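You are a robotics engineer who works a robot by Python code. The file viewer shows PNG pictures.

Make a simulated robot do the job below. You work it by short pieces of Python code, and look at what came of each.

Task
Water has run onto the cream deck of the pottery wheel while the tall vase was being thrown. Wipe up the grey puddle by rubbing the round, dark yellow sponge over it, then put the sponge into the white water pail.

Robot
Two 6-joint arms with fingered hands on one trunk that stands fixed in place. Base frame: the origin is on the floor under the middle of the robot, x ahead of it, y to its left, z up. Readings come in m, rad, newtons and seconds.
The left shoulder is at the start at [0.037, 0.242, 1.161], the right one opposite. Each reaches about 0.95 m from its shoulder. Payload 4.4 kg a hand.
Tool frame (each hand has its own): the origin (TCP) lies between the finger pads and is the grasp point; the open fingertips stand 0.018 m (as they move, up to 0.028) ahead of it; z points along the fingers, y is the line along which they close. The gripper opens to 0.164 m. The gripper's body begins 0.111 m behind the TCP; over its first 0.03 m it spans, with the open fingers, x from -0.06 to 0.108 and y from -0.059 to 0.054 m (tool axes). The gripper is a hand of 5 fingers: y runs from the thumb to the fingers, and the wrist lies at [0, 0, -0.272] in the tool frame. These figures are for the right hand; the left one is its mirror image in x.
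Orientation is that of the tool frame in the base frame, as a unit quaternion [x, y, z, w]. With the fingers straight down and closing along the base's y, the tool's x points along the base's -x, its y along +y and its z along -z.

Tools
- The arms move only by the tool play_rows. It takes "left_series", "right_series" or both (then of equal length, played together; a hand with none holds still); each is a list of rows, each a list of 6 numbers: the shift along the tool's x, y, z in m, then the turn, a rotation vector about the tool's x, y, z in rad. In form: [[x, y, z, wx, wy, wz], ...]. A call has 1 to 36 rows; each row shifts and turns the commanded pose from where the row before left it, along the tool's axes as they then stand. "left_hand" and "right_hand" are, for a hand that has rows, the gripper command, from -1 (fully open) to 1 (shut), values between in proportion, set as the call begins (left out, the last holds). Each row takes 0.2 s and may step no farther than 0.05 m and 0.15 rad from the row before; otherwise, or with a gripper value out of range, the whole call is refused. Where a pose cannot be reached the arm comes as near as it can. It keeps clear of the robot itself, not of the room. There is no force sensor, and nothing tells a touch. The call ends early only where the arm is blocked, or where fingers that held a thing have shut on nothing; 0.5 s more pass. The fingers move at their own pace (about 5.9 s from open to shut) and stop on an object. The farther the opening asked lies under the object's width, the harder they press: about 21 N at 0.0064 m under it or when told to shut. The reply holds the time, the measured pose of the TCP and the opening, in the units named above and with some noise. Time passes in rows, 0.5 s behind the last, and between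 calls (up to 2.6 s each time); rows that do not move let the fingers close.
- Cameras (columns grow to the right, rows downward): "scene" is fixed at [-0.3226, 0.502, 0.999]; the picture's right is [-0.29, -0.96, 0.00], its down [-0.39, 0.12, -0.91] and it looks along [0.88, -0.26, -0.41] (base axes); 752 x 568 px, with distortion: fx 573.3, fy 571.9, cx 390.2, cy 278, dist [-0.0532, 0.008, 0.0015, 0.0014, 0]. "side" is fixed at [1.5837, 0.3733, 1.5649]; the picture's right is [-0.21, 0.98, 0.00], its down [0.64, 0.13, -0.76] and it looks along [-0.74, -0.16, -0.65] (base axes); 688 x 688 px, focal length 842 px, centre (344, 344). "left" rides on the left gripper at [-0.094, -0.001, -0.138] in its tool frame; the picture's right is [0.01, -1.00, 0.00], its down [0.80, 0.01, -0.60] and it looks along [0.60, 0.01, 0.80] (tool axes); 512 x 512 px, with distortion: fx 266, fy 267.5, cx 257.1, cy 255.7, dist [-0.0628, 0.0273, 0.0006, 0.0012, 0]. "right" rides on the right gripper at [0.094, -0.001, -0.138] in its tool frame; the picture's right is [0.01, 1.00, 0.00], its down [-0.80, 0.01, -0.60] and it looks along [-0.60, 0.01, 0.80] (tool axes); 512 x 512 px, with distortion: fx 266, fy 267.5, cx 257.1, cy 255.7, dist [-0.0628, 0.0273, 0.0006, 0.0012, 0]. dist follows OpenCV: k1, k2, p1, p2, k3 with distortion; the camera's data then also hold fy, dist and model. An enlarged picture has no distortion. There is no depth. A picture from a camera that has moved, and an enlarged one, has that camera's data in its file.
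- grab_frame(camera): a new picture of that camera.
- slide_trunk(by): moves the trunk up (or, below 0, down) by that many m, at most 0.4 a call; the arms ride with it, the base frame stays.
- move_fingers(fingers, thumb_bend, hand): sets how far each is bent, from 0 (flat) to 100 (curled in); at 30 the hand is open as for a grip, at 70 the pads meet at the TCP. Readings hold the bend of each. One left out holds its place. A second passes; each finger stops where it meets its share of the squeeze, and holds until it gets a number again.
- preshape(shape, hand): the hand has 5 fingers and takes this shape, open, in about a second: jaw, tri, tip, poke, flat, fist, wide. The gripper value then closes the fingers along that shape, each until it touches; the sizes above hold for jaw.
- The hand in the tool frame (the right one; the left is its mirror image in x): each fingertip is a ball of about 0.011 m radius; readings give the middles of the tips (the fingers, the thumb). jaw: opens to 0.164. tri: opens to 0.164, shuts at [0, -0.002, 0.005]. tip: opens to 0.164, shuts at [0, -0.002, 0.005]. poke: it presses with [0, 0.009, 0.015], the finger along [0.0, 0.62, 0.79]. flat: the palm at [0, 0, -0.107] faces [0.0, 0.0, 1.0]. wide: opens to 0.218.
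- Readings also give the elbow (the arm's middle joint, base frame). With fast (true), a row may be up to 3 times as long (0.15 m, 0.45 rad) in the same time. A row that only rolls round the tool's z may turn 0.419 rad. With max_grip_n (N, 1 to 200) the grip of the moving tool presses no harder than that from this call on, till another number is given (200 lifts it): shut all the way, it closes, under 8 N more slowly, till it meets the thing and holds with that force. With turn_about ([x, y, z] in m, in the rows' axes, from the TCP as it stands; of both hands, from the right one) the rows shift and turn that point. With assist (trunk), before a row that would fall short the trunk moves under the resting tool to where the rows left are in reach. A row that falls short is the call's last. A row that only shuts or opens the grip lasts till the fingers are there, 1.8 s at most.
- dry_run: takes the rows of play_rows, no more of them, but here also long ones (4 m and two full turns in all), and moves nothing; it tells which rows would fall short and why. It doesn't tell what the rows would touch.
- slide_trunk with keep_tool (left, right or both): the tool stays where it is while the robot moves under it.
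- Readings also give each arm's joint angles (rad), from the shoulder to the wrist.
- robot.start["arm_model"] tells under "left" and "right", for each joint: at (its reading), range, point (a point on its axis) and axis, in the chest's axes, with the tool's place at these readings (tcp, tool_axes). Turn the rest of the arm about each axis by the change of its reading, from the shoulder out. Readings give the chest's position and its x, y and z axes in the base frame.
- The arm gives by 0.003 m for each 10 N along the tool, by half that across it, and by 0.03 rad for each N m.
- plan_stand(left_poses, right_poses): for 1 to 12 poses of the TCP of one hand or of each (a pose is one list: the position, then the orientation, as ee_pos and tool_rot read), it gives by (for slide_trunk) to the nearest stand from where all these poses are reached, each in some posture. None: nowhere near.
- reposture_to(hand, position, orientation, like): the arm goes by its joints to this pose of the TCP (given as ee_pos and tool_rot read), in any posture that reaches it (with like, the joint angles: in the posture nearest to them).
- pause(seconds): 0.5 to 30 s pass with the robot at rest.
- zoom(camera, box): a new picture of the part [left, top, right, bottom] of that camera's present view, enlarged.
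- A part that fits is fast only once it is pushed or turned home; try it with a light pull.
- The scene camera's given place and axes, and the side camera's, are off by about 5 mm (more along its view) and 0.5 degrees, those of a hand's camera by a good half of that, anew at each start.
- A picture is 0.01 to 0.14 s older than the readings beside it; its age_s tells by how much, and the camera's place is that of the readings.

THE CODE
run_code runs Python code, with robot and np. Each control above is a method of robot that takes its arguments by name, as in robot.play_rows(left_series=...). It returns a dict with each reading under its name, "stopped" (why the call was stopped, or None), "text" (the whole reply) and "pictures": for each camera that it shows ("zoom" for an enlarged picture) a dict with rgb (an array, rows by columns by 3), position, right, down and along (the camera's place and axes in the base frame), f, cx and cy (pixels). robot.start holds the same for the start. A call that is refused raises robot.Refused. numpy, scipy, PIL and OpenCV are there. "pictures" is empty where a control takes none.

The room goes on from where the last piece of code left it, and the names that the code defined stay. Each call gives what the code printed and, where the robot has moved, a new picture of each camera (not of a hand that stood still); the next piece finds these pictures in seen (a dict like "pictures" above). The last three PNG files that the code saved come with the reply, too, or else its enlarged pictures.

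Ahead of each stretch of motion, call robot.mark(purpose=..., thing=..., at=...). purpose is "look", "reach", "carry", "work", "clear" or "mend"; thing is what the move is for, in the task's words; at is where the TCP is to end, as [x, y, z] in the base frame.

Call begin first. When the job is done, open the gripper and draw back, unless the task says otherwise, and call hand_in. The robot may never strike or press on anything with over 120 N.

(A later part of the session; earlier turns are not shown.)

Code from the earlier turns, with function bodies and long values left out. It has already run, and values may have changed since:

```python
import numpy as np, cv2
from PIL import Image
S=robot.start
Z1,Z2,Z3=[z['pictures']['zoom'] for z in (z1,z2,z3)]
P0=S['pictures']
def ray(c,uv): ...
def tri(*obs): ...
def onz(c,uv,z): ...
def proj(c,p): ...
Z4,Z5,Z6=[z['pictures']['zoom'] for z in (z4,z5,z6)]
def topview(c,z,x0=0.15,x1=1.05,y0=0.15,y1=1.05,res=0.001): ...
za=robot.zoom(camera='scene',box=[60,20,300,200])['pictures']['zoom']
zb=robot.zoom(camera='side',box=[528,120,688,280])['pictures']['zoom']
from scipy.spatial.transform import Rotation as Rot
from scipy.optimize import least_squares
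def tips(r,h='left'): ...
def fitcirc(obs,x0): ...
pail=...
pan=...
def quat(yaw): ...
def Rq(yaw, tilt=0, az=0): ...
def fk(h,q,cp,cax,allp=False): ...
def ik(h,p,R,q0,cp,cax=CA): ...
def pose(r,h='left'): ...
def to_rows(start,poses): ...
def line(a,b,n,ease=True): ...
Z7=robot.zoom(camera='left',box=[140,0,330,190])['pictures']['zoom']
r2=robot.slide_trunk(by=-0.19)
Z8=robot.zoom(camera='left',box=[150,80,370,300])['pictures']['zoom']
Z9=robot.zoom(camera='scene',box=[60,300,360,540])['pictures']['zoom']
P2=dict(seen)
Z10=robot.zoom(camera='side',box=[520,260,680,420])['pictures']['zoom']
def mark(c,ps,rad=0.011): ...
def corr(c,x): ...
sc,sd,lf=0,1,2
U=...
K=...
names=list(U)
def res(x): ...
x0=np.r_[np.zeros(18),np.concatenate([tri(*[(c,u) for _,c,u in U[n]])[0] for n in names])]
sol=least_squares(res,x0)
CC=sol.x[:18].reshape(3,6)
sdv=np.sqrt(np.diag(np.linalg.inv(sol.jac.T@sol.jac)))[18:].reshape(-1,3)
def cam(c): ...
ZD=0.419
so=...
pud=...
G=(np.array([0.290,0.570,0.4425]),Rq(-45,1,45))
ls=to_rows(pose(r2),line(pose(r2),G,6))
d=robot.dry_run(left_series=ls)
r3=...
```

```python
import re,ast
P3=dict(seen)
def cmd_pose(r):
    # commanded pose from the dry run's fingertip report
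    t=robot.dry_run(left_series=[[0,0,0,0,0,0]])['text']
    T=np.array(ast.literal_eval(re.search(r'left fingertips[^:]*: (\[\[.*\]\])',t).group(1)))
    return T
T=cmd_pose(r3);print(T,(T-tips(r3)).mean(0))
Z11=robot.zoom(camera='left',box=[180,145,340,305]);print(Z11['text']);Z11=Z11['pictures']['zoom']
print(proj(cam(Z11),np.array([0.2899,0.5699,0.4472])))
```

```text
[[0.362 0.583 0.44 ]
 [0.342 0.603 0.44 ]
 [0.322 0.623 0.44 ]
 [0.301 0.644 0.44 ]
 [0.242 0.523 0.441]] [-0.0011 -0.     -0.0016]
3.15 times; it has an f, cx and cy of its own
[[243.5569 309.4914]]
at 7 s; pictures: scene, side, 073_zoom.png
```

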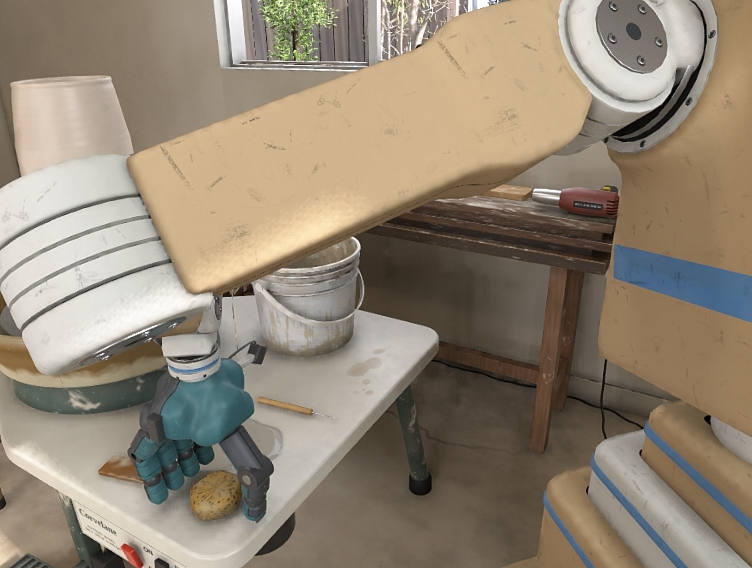

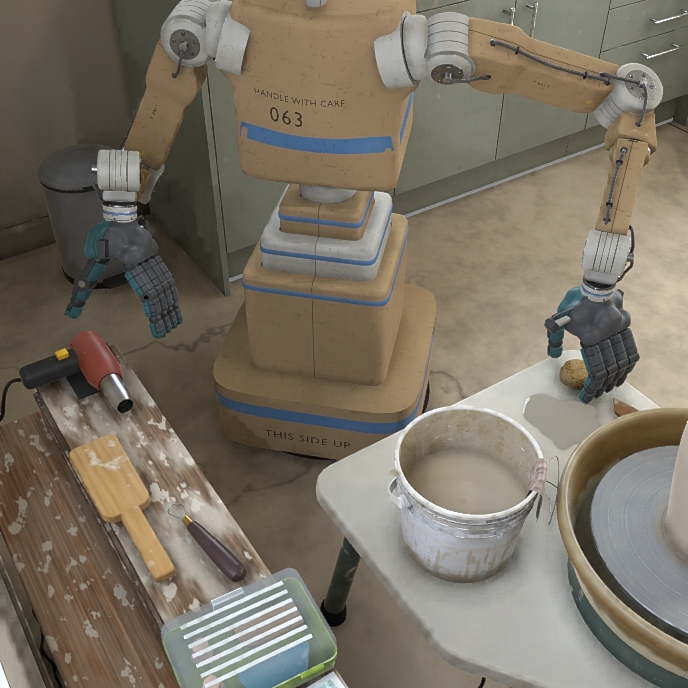

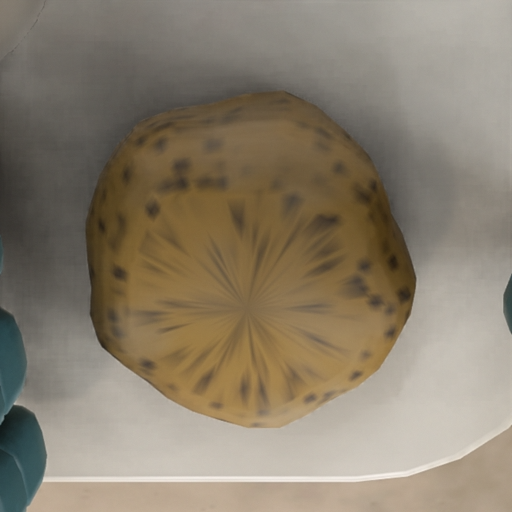

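```python
cur=(np.array([0.288,0.5694,0.446]),G[1])
G=(np.array([0.2895,0.570,0.442]),G[1])
ls=to_rows(cur,line(cur,G,2))+[[0]*6]*10
r4=robot.play_rows(left_series=ls,left_hand=1);cur=G
print(r4['text']);print(tips(r4))
a=robot.zoom(camera='scene',box=[110,400,310,560]);b=robot.zoom(camera='side',box=[520,300,650,430]);c=robot.zoom(camera='left',box=[140,120,380,360])
```

```text
t: 10.2
left_ee_pos: [0.2894, 0.5697, 0.4434]
left_tool_rot: [0.382, 0.924, 0.005, 0.001]
left_opening: 0.0467
left_shape: jaw
left_bend: [62.0, 54.0]
left_fingertips: [[-0.0429, 0.0273, 0.0075], [-0.0136, 0.0271, 0.0067], [0.014, 0.0274, 0.0067], [0.043, 0.0268, 0.0069], [0.0001, -0.0458, 0.0024]]
left_joint angles: [-0.368, 1.253, 0.0, 1.81, 1.162, -1.107, 0.925]
left_elbow: [-0.0014, 0.5778, 0.8756]
right_ee_pos: [0.4547, -0.2975, 0.5644]
right_tool_rot: [-0.002, 0.982, 0.0, 0.191]
right_opening: 0.1639
right_shape: jaw
right_bend: [30.0, 30.0]
right_fingertips: [[0.0434, 0.0934, 0.0066], [0.0136, 0.0933, 0.0067], [-0.0149, 0.0935, 0.007], [-0.0435, 0.0928, 0.0069], [0.0, -0.0959, 0.0041]]
right_joint angles: [0.131, 0.482, 0.0, 2.346, 0.429, -1.827, -1.203]
right_elbow: [0.0861, -0.4037, 0.6529]
left joints allow a turn about the tool's z of: [3.84, -2.094]
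trunk travel left (down, up): [-0.223, 0.519]
chest position: [0.0528, 0.0012, 0.9715]
chest axes: [[0.9817, -0.0004, -0.1902], [0.0, 1.0, -0.0018], [0.1902, 0.0018, 0.9817]]
[[0.3391 0.5588 0.4361]
 [0.3182 0.5793 0.4369]
 [0.2989 0.599  0.437 ]
 [0.2779 0.6191 0.4369]
 [0.257  0.5374 0.4405]]
at 11 s; pictures: scene, left, side, 076_zoom.png, 077_zoom.png, 078_zoom.png
```

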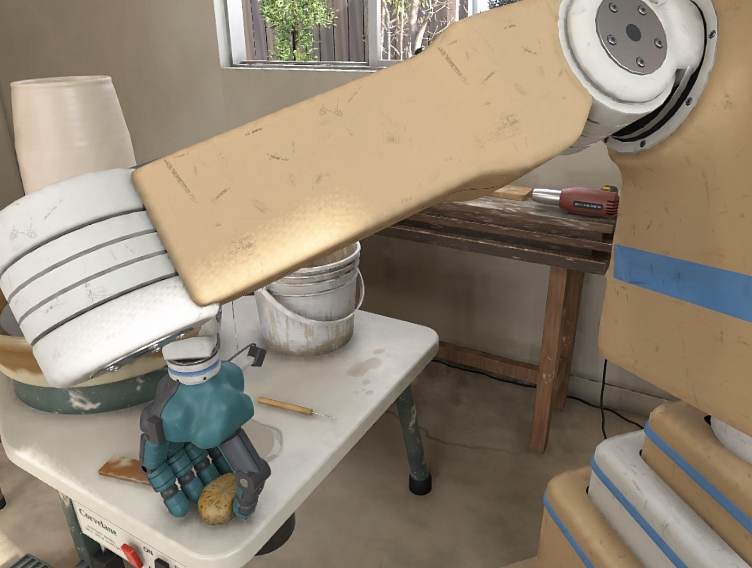

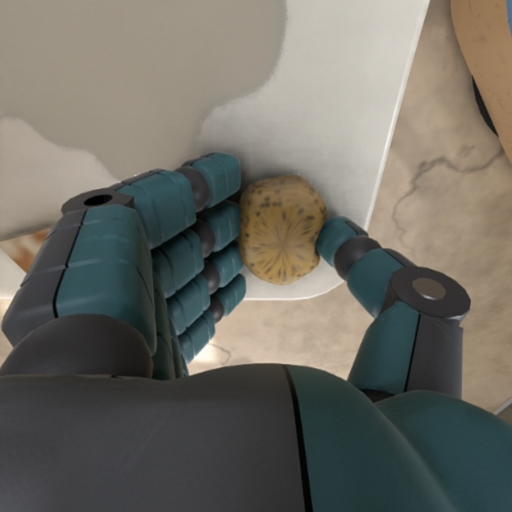

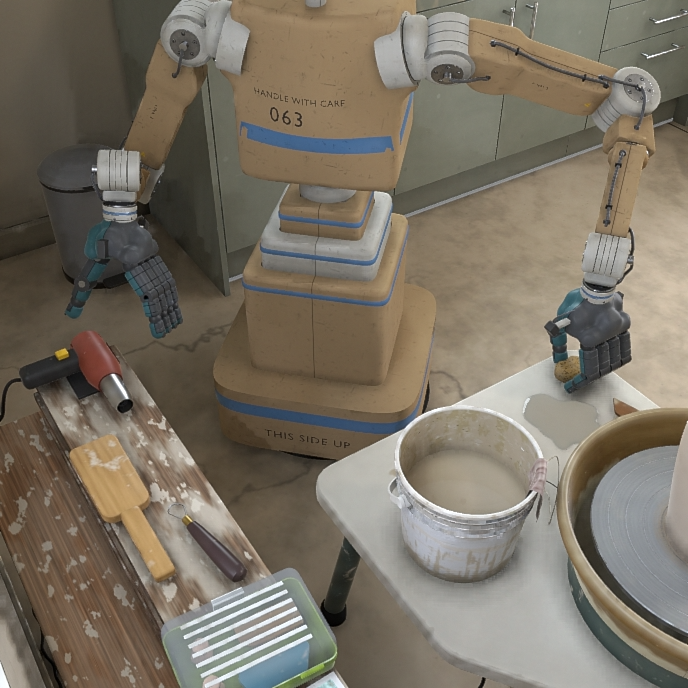

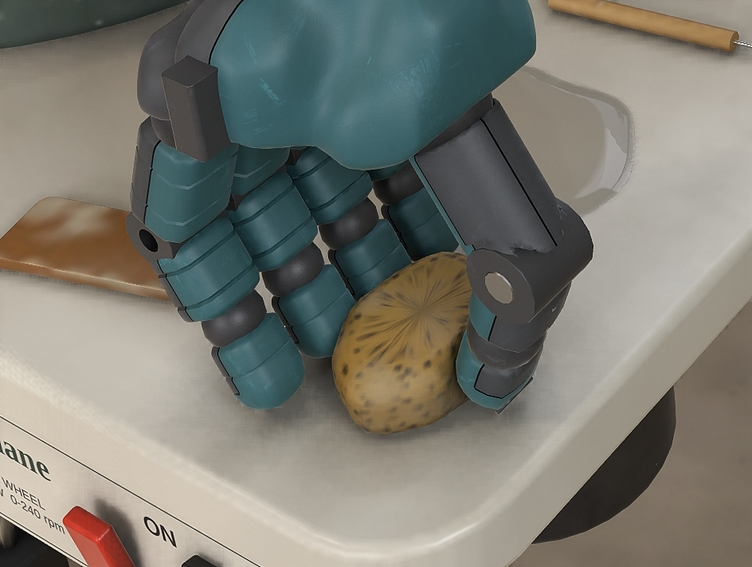

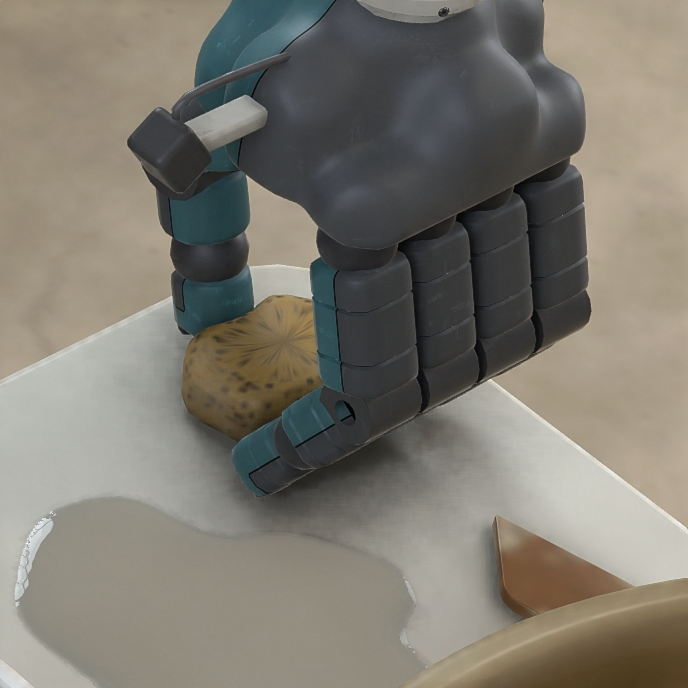

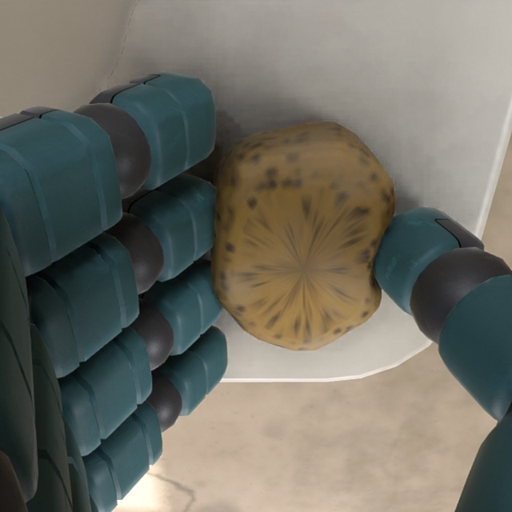

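```python
st,e=tri((cam(a['pictures']['zoom']),(419,312)),(cam(b['pictures']['zoom']),(288,341)),(cam(c['pictures']['zoom']),(305,268)))
print(st,e,pose(r4)[1].inv().apply(st-pose(r4)[0]))
OFF=np.array([0,-0.009,0])
rib=np.array([(0.334,0.640),(0.375,0.642),(0.381,0.648),(0.4187,0.717),(0.391,0.736),(0.334,0.640)])
ndl=np.array([(0.503,0.497),(0.416,0.383)])
def dpoly(p,poly):
    o=[]
    for a_,b_ in zip(poly[:-1],poly[1:]):
        t=np.clip((p-a_)@(b_-a_)/((b_-a_)@(b_-a_)),0,1);o.append(np.linalg.norm(p-a_-t*(b_-a_)))
    return min(o)
def sp_pose(x,y,yaw,z):
    R=Rq(yaw,1,yaw+90);p=np.array([x,y,0.])-R.apply(OFF);p[2]=z;return p,R
FT=np.array(r4['left_fingertips']);PAN=np.array([0.7388,0.751]);PAIL=np.array([0.7127,0.3813])
def clear(ps):
    p,R=ps;t=(p+R.apply(FT))[:,:2];s=(p+R.apply(OFF))[:2]
    kn=(p+R.apply([[x,0.09,-0.05] for x in(-.058,0,.058)]))[:,:2]
    bd=(p+R.apply([[x,0.066,-0.13] for x in(-.064,0,.064)]+[[-0.11,0.015,-0.138],[-0.11,-0.015,-0.138]]))[:,:2]
    return np.array([min(min(dpoly(q,rib) for q in t)-0.011,dpoly(s,rib)-0.036),min(min(dpoly(q,ndl) for q in t)-0.016,dpoly(s,ndl)-0.041),np.linalg.norm(kn-PAN,axis=1).min()-0.213,np.linalg.norm(bd-PAN,axis=1).min()-0.238,np.linalg.norm(bd-PAIL,axis=1).min()-0.125])
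from scipy.interpolate import PchipInterpolator
def path(W,step=0.016):
    W=np.array(W,float);d=np.r_[0,np.cumsum(np.sqrt(np.sum(np.diff(W[:,:2],axis=0)**2,1)+(np.diff(W[:,2])*0.0015)**2)+0.002)]
    f=PchipInterpolator(d,W);n=int(np.ceil(d[-1]/step));return f(np.linspace(0,d[-1],n+1))[1:]
s0=cur[0]+cur[1].apply(OFF);ZW=0.439
W1=[(s0[0],s0[1],-45,0.442),(0.335,0.556,-72,0.4405),(0.362,0.573,-82,ZW),(0.378,0.594,-85,ZW),(0.415,0.602,-78,ZW),(0.447,0.610,-68,ZW),(0.447,0.590,-62,ZW),(0.40,0.568,-60,ZW),(0.362,0.54,-55,ZW)]
W2=[W1[-1],(0.358,0.505,-50,ZW),(0.405,0.54,-48,ZW),(0.452,0.570,-48,ZW),(0.445,0.547,-45,ZW),(0.405,0.514,-40,ZW),(0.368,0.486,-35,ZW),(0.402,0.483,-28,ZW),(0.437,0.512,-28,ZW),(0.472,0.545,-38,ZW)]
im=topview(cam(Z3),ZD,0.22,0.58,0.36,0.76,0.0005)
px=lambda p:(int((0.76-p[1])/0.0005),int((0.58-p[0])/0.0005))
for W in (W1,W2):
    pp=path(W);print(len(pp),np.array([clear(sp_pose(*w)) for w in path(W,0.004)]).min(0))
    for w in pp:
        cv2.circle(im,px(w),44,(0,160,0),1);cv2.circle(im,px(w),2,(0,0,255),-1)
        p,R=sp_pose(*w)
        for t in (p+R.apply(FT))[[0,3]]: cv2.circle(im,px(t),3,(255,0,0),-1)
Image.fromarray(im).save('a.png')
```

```text
[0.2798 0.5612 0.4483] [0.0016, 0.0004, 0.0018] [ 0.0008 -0.0127 -0.0051]
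22 [0.0107 0.0491 0.0133 0.0136 0.1039]
27 [0.0404 0.0107 0.0169 0.0166 0.0555]
at 11 s; pictures: a.png
```

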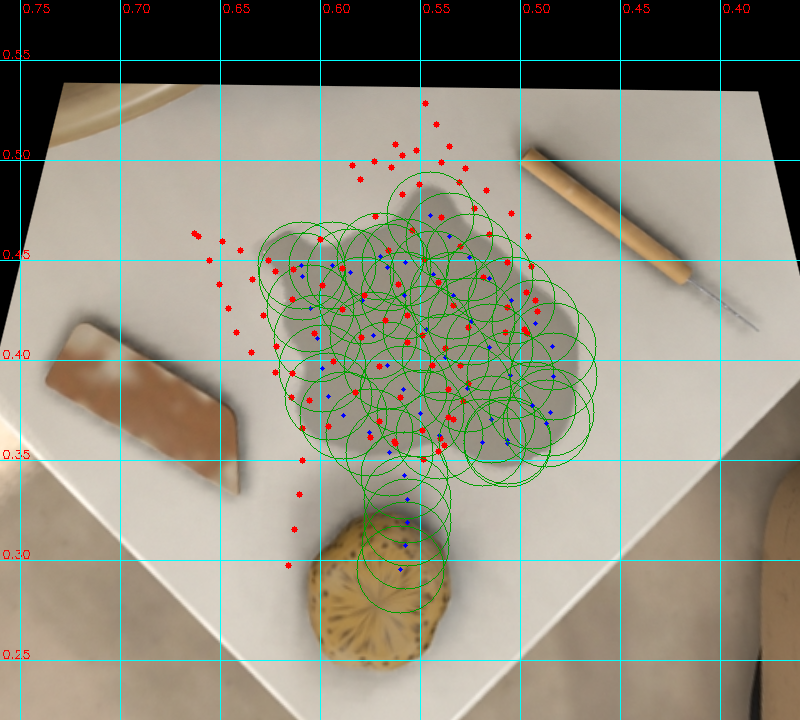

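```python
def go(poses,purpose,thing,**kw):
    global cur
    ls=to_rows(cur,poses);A=np.array(ls)
    print('max step',np.linalg.norm(A[:,:3],axis=1).max(),np.linalg.norm(A[:,3:],axis=1).max())
    d=robot.dry_run(left_series=ls)
    if 'every row is in reach' not in d['text']:
        print(d['text']);return None
    if purpose: robot.mark(purpose=purpose,thing=thing,at=[float(v) for v in poses[-1][0]])
    r=robot.play_rows(left_series=ls,**kw);cur=poses[-1]
    print(r['stopped'],'t',r['t'],'pos',r['left_ee_pos'],'cmd',cur[0],'rot err',(cur[1].inv()*pose(r)[1]).as_rotvec(),'open',r['left_opening'],r['left_fingertips'],r['left_joint angles'])
    return r
r5=go([sp_pose(*w) for w in path(W1)],'work','grey puddle')
a=robot.zoom(camera='scene',box=[110,350,350,530]);b=robot.zoom(camera='side',box=[490,320,650,480])
```

```text
max step 0.018569418469303118 0.12438526983132063
None t 15.5 pos [0.369, 0.544, 0.4411] cmd [0.3694 0.5452 0.439 ] rot err [ 0.0058 -0.0007  0.0049] open 0.0202 [[-0.0438, 0.0011, 0.0055], [-0.0141, 0.001, 0.0057], [0.0139, 0.0016, 0.006], [0.043, 0.0004, 0.0059], [0.0008, -0.0414, 0.0022]] [-0.077, 1.047, 0.0, 1.719, 1.014, -1.374, 0.717]
at 15 s; pictures: scene, left, side, 082_zoom.png, 083_zoom.png
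```

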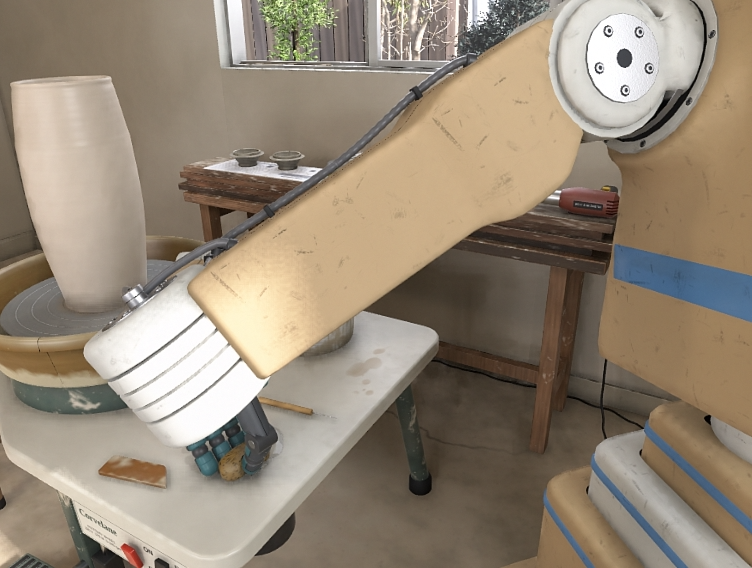

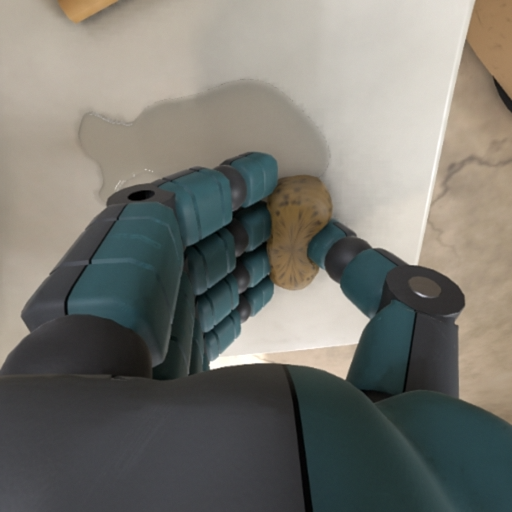

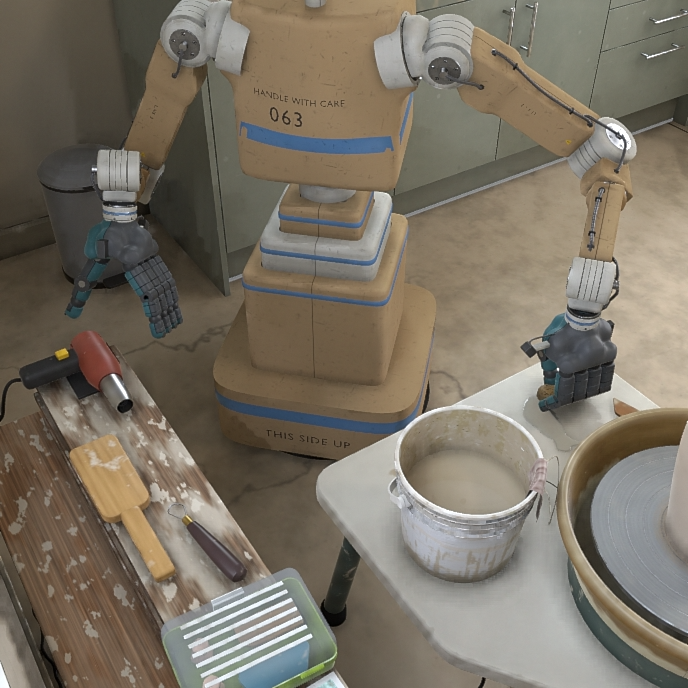

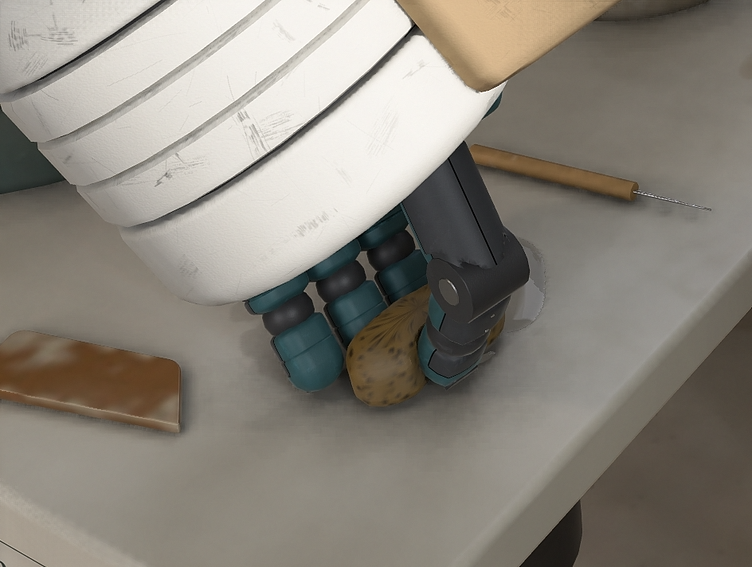

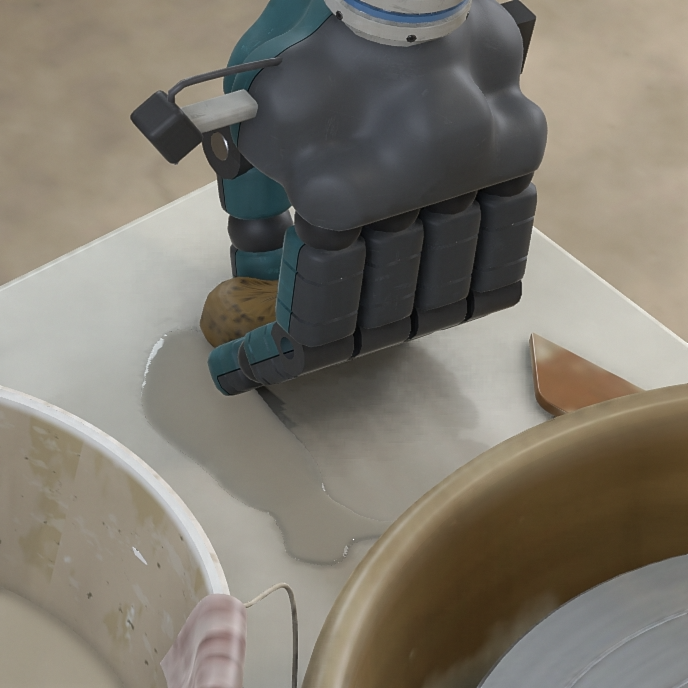

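```python
P5=dict(seen)
c=robot.zoom(camera='left',box=[40,20,380,360])
zs=b['pictures']['zoom'];zl=c['pictures']['zoom']
def stretch(im,lo,hi): return np.clip((im.astype(float)-lo)/(hi-lo)*255,0,255).astype(np.uint8)
Image.fromarray(np.hstack([stretch(topview(cam(k),ZD,0.28,0.56,0.40,0.72,0.0005),90,210) for k in (Z2,zs,zl)])).save('a.png')
Image.fromarray(zl['rgb']).save('b.png')
p=onz(cam(P5['left']),(293,245),0.446);print(pose(r5)[1].inv().apply(p-pose(r5)[0]))
print(r5['text'])
```

```text
[-0.0033 -0.0212 -0.0051]
t: 15.5
left_ee_pos: [0.369, 0.544, 0.4411]
left_tool_rot: [0.464, 0.886, 0.005, 0.003]
left_opening: 0.0202
left_shape: jaw
left_bend: [73.0, 56.0]
left_fingertips: [[-0.0438, 0.0011, 0.0055], [-0.0141, 0.001, 0.0057], [0.0139, 0.0016, 0.006], [0.043, 0.0004, 0.0059], [0.0008, -0.0414, 0.0022]]
left_joint angles: [-0.077, 1.047, 0.0, 1.719, 1.014, -1.374, 0.717]
left_elbow: [0.042, 0.5476, 0.7902]
right_ee_pos: [0.4547, -0.2975, 0.5644]
right_tool_rot: [-0.001, 0.982, 0.0, 0.191]
right_opening: 0.1639
right_shape: jaw
right_bend: [30.0, 30.0]
right_fingertips: [[0.0434, 0.0934, 0.0066], [0.0136, 0.0933, 0.0067], [-0.0149, 0.0935, 0.007], [-0.0435, 0.0928, 0.0069], [0.0, -0.0959, 0.0041]]
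right_joint angles: [0.131, 0.48, 0.0, 2.347, 0.428, -1.827, -1.203]
right_elbow: [0.0861, -0.4037, 0.6529]
left joints allow a turn about the tool's z of: [3.665, -2.269]
trunk travel left (down, up): [-0.223, 0.519]
chest position: [0.0532, 0.0009, 0.9715]
chest axes: [[0.9817, -0.0003, -0.1906], [0.0, 1.0, -0.0015], [0.1906, 0.0015, 0.9817]]
at 15 s; pictures: a.png, b.png
```

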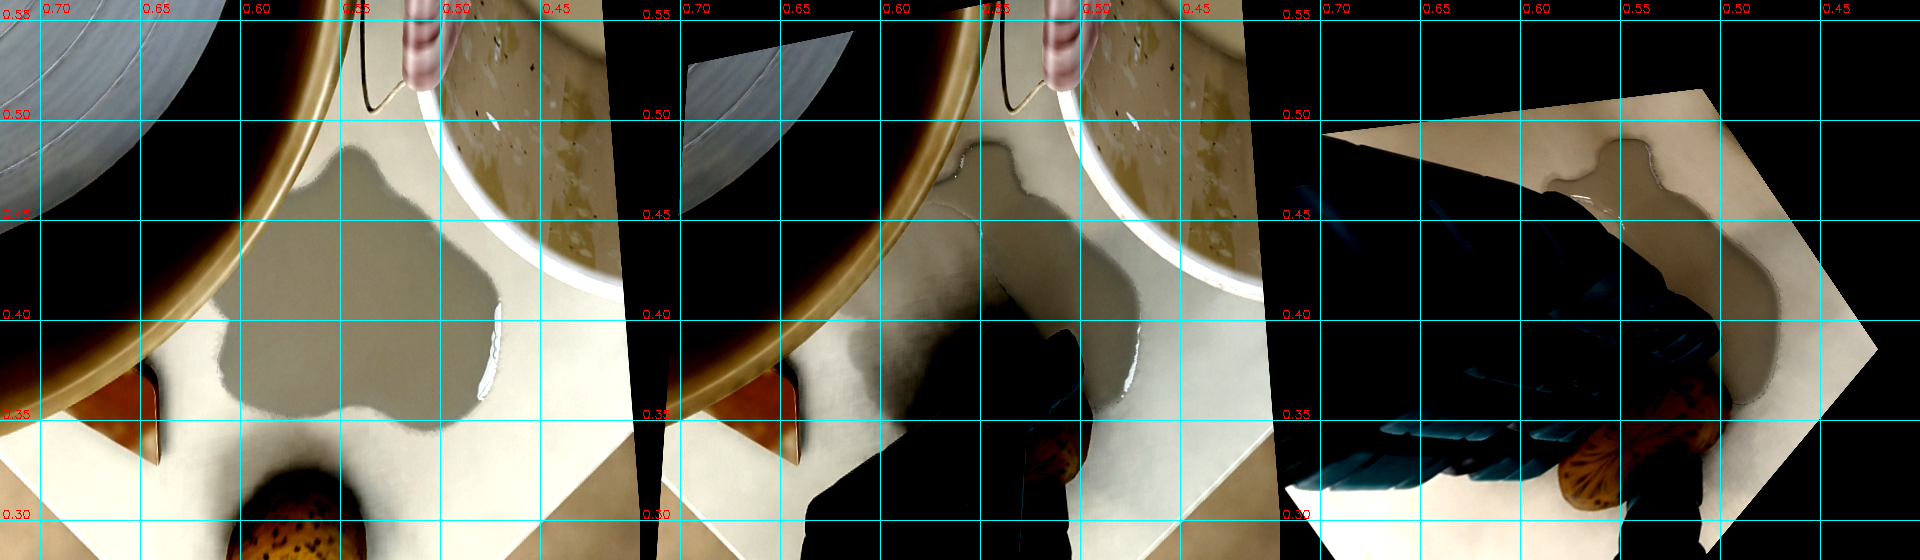

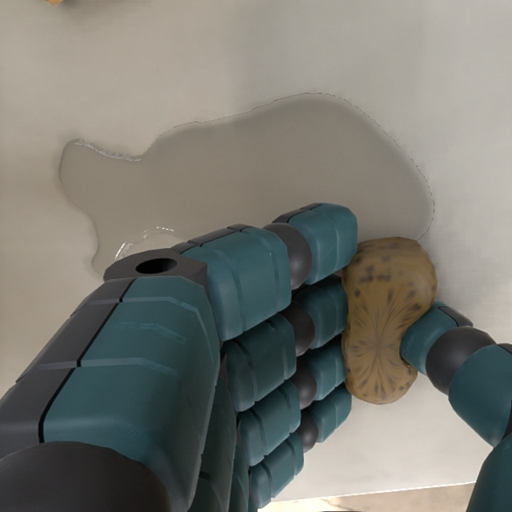

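```python
OFF=np.array([-0.002,-0.004,0])
s0=cur[0]+cur[1].apply(OFF);print(s0)
FT=np.array([[-0.043,0.032,0.007],[-0.014,0.032,0.007],[0.014,0.032,0.007],[0.043,0.032,0.007],[0,-0.04,0.003]])
W=[(s0[0],s0[1],-55,ZW),(0.356,0.522,-53,ZW),(0.362,0.508,-51,ZW),(0.405,0.54,-50,ZW),(0.459,0.576,-52,ZW)]
print(np.array([clear(sp_pose(*w)) for w in path(W,0.004)]).min(0))
r6=go([sp_pose(*w) for w in path(W,0.012)],'work','grey puddle',left_hand=0.52)
b=robot.zoom(camera='side',box=[490,320,650,480]);c=robot.zoom(camera='left',box=[130,20,470,360]);a=robot.zoom(camera='scene',box=[110,350,350,530])
```

```text
[0.3672 0.5412 0.4389]
[0.0348 0.0376 0.0231 0.024  0.0864]
max step 0.013609252356221449 0.026109510742551214
None t 18.7 pos [0.4607, 0.5803, 0.4403] cmd [0.4609 0.58   0.439 ] rot err [ 0.0148 -0.0054  0.0036] open 0.04 [[-0.0435, 0.0296, 0.0066], [-0.014, 0.0282, 0.0073], [0.0142, 0.0292, 0.0071], [0.043, 0.0292, 0.0074], [-0.0008, -0.0385, 0.0034]] [0.251, 0.939, 0.0, 1.356, 0.939, -1.485, 0.562]
at 19 s; pictures: scene, left, side, 088_zoom.png, 089_zoom.png, 090_zoom.png
```

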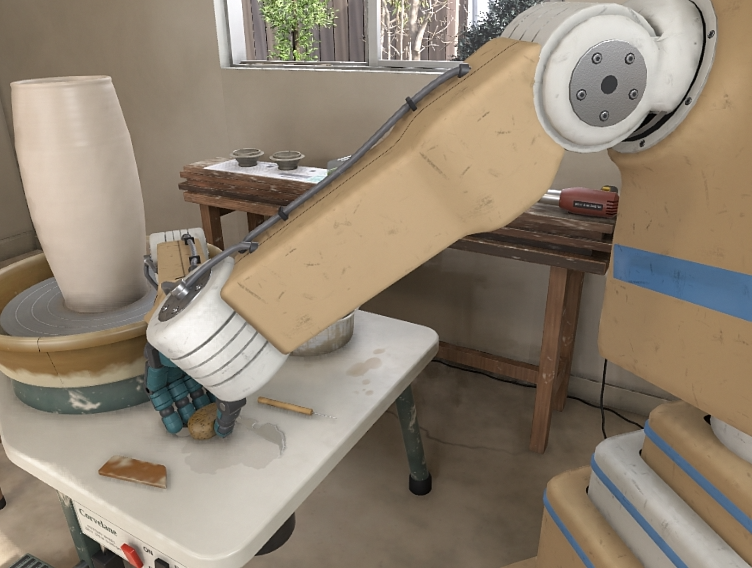

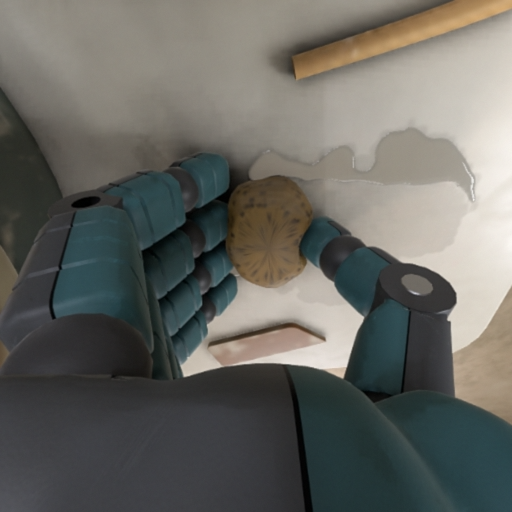

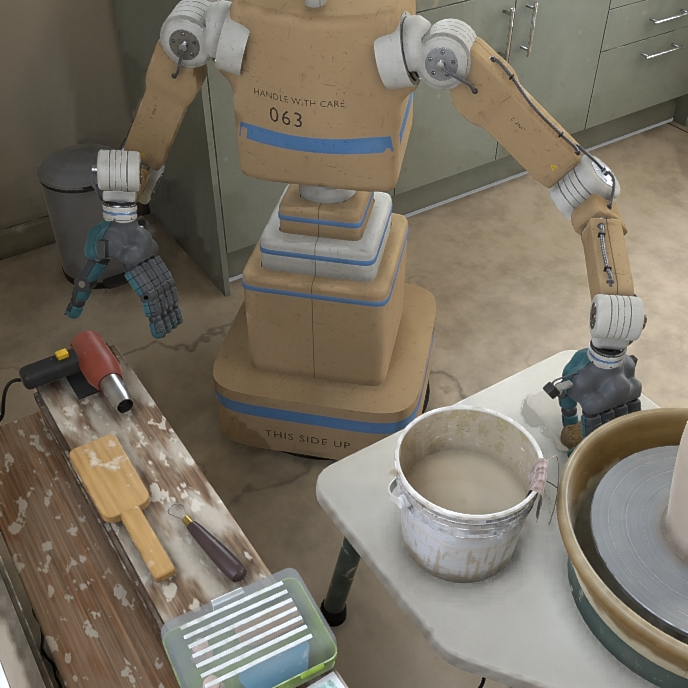

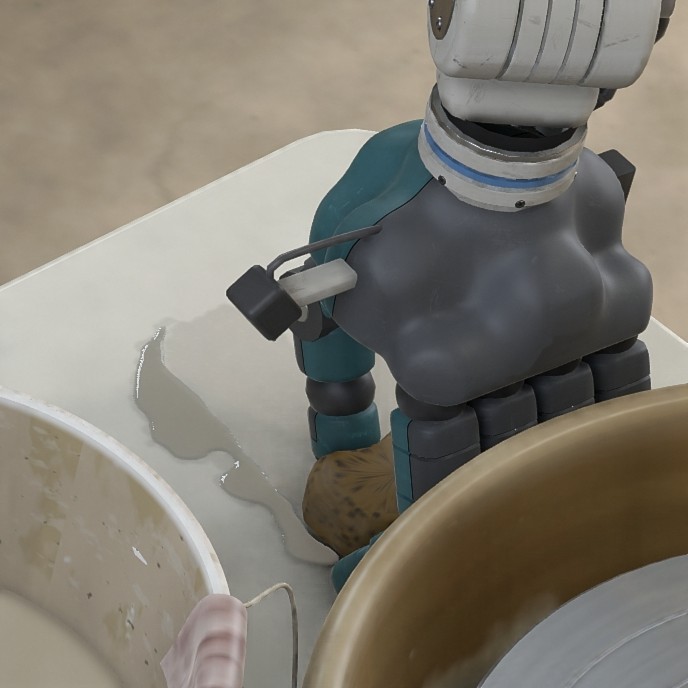

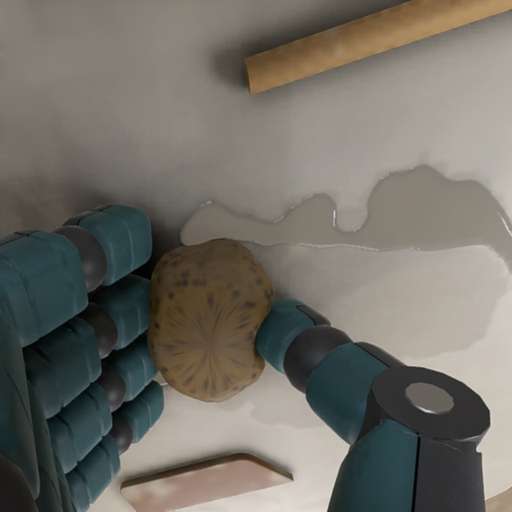

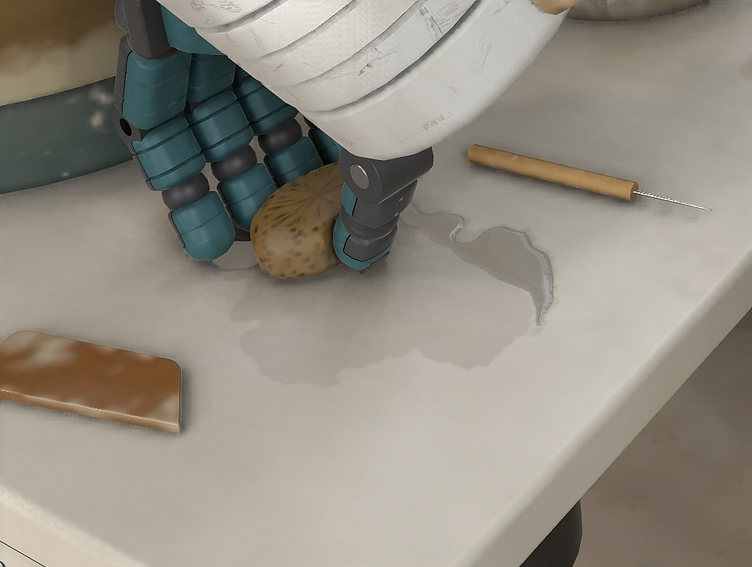

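```python
P6=dict(seen)
zs=b['pictures']['zoom'];zc=a['pictures']['zoom']
z=robot.zoom(camera='scene',box=[150,400,240,465])['pictures']['zoom']
Image.fromarray(np.hstack([stretch(topview(cam(k),ZD,0.28,0.56,0.40,0.72,0.0005),40,210) for k in (zc,zs,P6['left'])])).save('a.png')
Image.fromarray(z['rgb']).save('b.png')
p=onz(cam(P6['left']),(272,249),0.446);print(pose(r6)[1].inv().apply(p-pose(r6)[0]))
```

```text
[ 0.0014 -0.0081 -0.0057]
at 19 s; pictures: a.png, b.png
```

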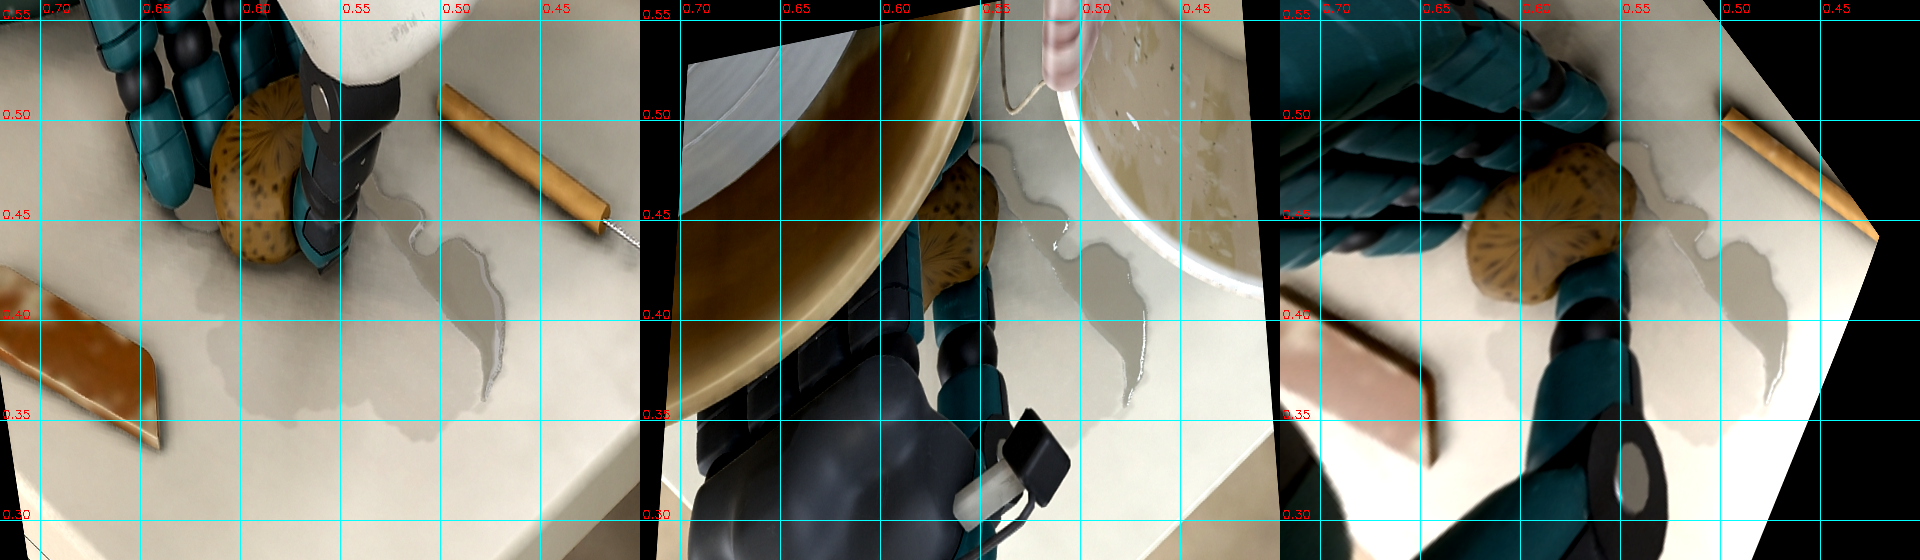

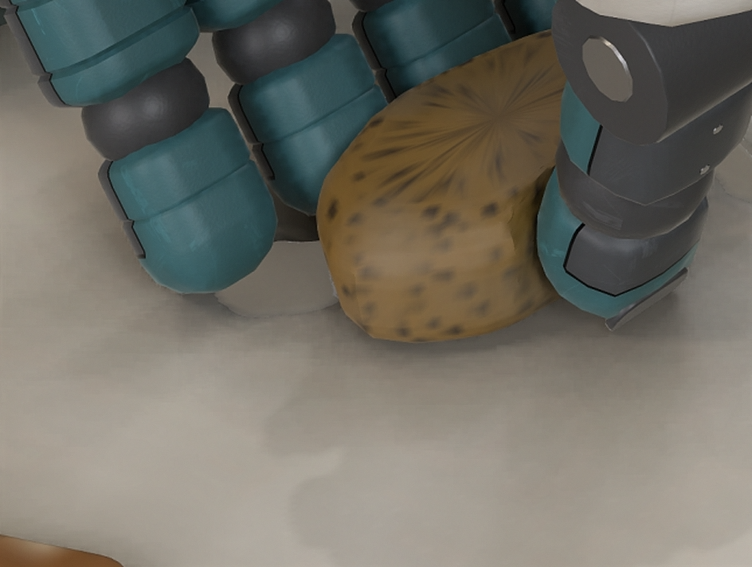

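```python
for u in [(128,180),(139,215),(135,250),(103,300),(98,350),(92,390),(85,412),(93,445),(95,475)]:
    o,d=ray(cam(Z4),u);t=((PAN-o[:2])@d[:2])/(d[:2]@d[:2]);p=o+t*d;print(u,round(p[2],3),round(np.linalg.norm(p[:2]-PAN),4))
for u in [(240,3),(215,38),(170,66),(110,80)]:
    p=onz(cam(P0['left']),u,0.575);print(p,np.linalg.norm(p[:2]-PAN))
for u in [(101,0),(80,19),(40,42),(0,58)]:
    p=onz(cam(Z3),u,0.575);print(p,np.linalg.norm(p[:2]-PAN))
OFF=np.array([0.001,-0.006,0]);FT=np.array(r6['left_fingertips'])
s0=cur[0]+cur[1].apply(OFF)
W=[(s0[0],s0[1],-52,ZW),(0.457,0.597,-59,ZW),(0.452,0.617,-64,ZW),(0.459,0.590,-58,ZW),(0.477,0.553,-43,ZW),(0.445,0.521,-33,ZW),(0.405,0.486,-30,ZW),(0.356,0.474,-36,ZW)]
print(np.array([clear(sp_pose(*w)) for w in path(W,0.004)]).min(0),len(path(W,0.012)))
```

```text
(128, 180) 0.586 0.2301
(139, 215) 0.565 0.2335
(135, 250) 0.544 0.2289
(103, 300) 0.514 0.2082
(98, 350) 0.483 0.2017
(92, 390) 0.458 0.1954
(85, 412) 0.445 0.1898
(93, 445) 0.423 0.1915
(95, 475) 0.403 0.1901
[0.5759 0.5789 0.575 ] 0.23698331225057565
[0.5445 0.6113 0.575 ] 0.23933573635355443
[0.5171 0.6728 0.575 ] 0.235092222321697
[0.504  0.7566 0.575 ] 0.2348903464756811
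[0.5337 0.6323 0.575 ] 0.2369818676255502
[0.5264 0.6438 0.575 ] 0.23786320705941216
[0.5174 0.6657 0.575 ] 0.23720775424318194
[0.5111 0.6876 0.575 ] 0.23635482196058982
[0.0412 0.0069 0.0084 0.0088 0.0524] 24
at 19 s; pictures: none, as the robot has not moved
```

```python
r7=go([sp_pose(*w) for w in path(W,0.011)],'work','grey puddle')
P7=dict(seen)
b=robot.zoom(camera='side',box=[490,320,650,480]);c=robot.zoom(camera='left',box=[0,20,380,400]);a=robot.zoom(camera='scene',box=[110,350,350,530])
```

```text
max step 0.012061915794802399 0.06252787045207067
None t 24.4 pos [0.3626, 0.4788, 0.442] cmd [0.3603 0.4783 0.439 ] rot err [ 0.0099 -0.0039 -0.    ] open 0.0378 [[-0.0435, 0.0296, 0.0066], [-0.014, 0.0282, 0.0073], [0.0142, 0.0292, 0.0071], [0.043, 0.0292, 0.0074], [0.0003, -0.0372, 0.0049]] [-0.075, 0.929, 0.0, 1.883, 0.883, -1.494, 1.171]
at 24 s; pictures: scene, left, side, 095_zoom.png, 096_zoom.png, 097_zoom.png
```

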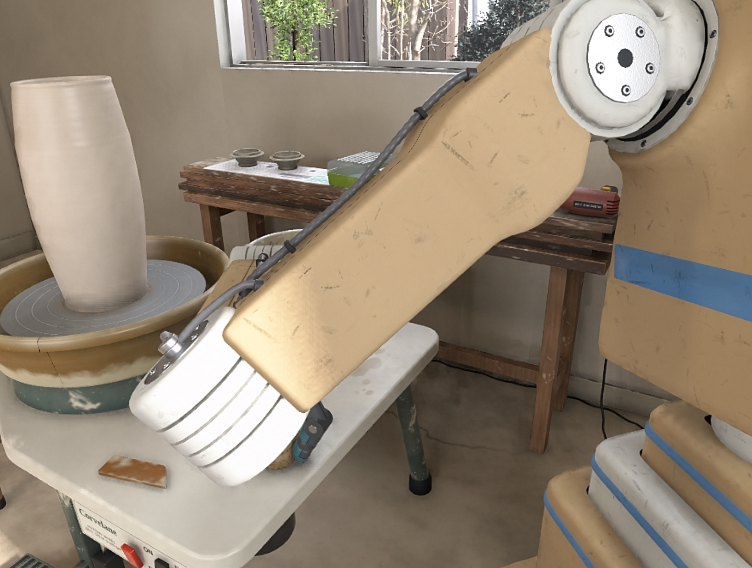

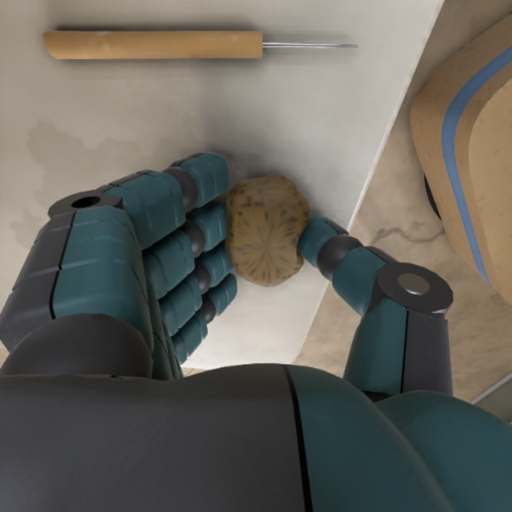

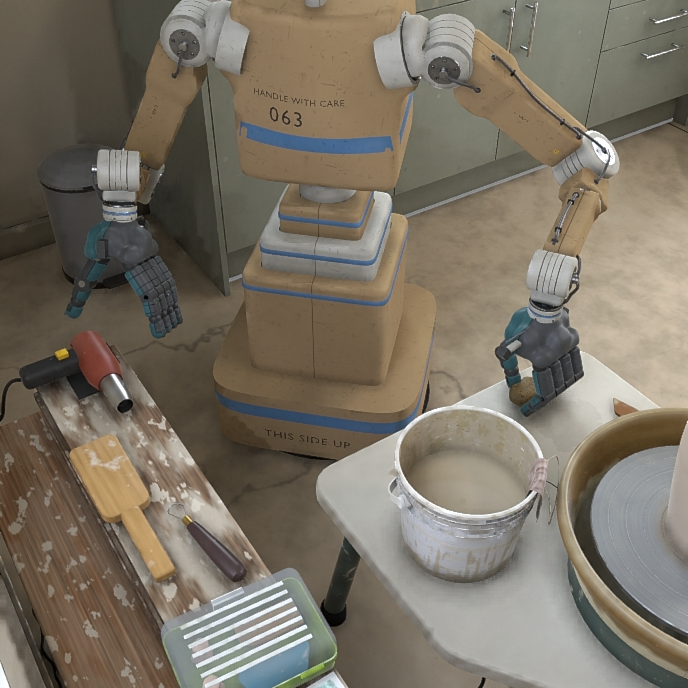

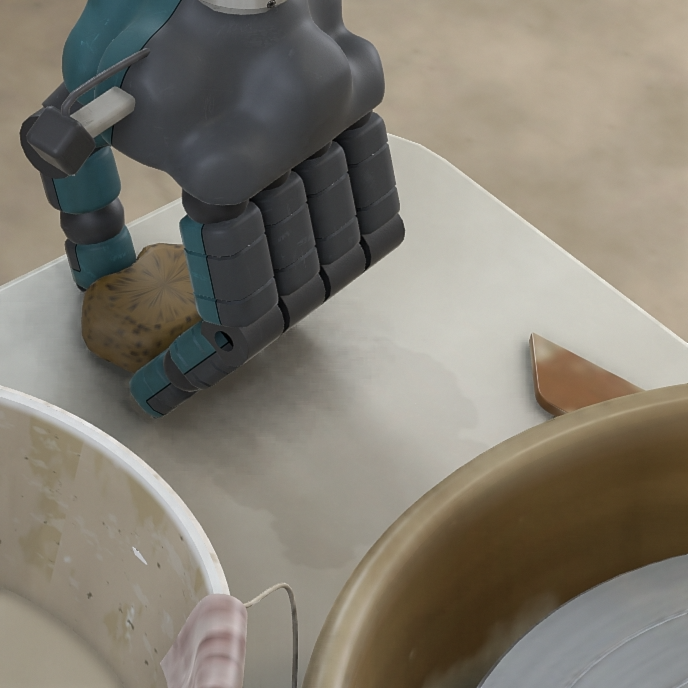

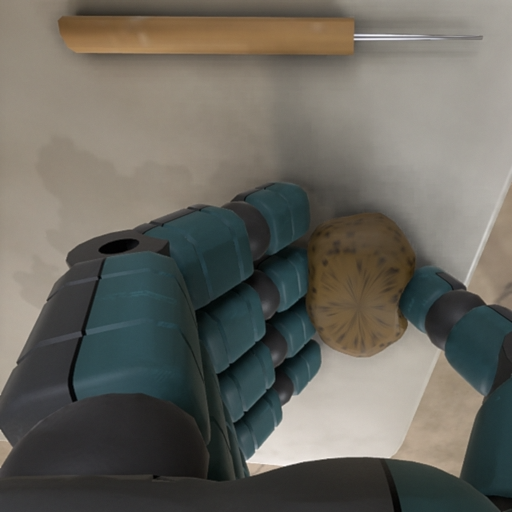

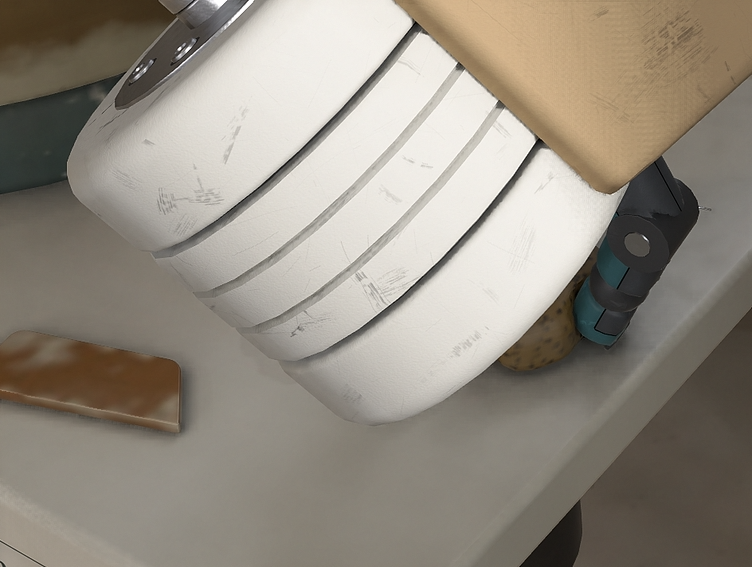

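```python
def gray(c): 
    xs=np.arange(0.52,0.30,-0.0005);ys=np.arange(0.66,0.44,-0.0005);X,Y=np.meshgrid(xs,ys,indexing='ij')
    uv=proj(cam(c),np.stack([X.ravel(),Y.ravel(),np.full(X.size,ZD)],-1)).reshape(*X.shape,2).astype(np.float32)
    return cv2.remap(c['rgb'].astype(np.float32),uv[...,0],uv[...,1],cv2.INTER_LINEAR)
g=[gray(p['side']) for p in (P0,P5,P7)]
for k in g: print(np.round(k[270:290,70:130:6].mean((0,2)),1))
Image.fromarray(np.hstack([stretch(k,120,210) for k in g+[gray(b['pictures']['zoom'])]])).save('a.png')
# water line in the pail: far wall
for u in [(290,195),(200,212),(400,220),(470,270),(135,255)]:
    o,d=ray(cam(Z5),u)
    for z in np.arange(0.60,0.42,-0.001):
        p=o+d*(z-o[2])/d[2];rin=0.092+(0.106-0.092)*(z-0.42)/0.187
        if np.linalg.norm(p[:2]-PAIL)>rin and (p[:2]-PAIL)@d[:2]>0: print(u,round(z,3));break
for u in [(95,215),(310,65),(552,215),(350,408)]:
    p=onz(cam(Z5),u,0.608);print(p,np.linalg.norm(p[:2]-PAIL))
print('cloth',onz(cam(Z5),(550,280),0.608))
```

```text
[210.1 211.2 210.7 209.4 205.4 177.4 158.3 159.1 158.8 158.4]
[196.6 195.  192.4 184.8 171.  163.1 159.4 154.2 149.5 144.4]
[42.2 43.5 42.2 29.1 47.1 54.3 43.5 46.  52.5 57.7]
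(290, 195) 0.517
(200, 212) 0.518
(400, 220) 0.516
(470, 270) 0.514
(135, 255) 0.521
[0.7292 0.2747 0.608 ] 0.10782722399265382
[0.6118 0.3624 0.608 ] 0.10265372713160086
[0.6869 0.4812 0.608 ] 0.10314331544882903
[0.8166 0.3995 0.608 ] 0.10550193388338268
cloth [0.7266 0.4815 0.608 ]
at 24 s; pictures: a.png
```

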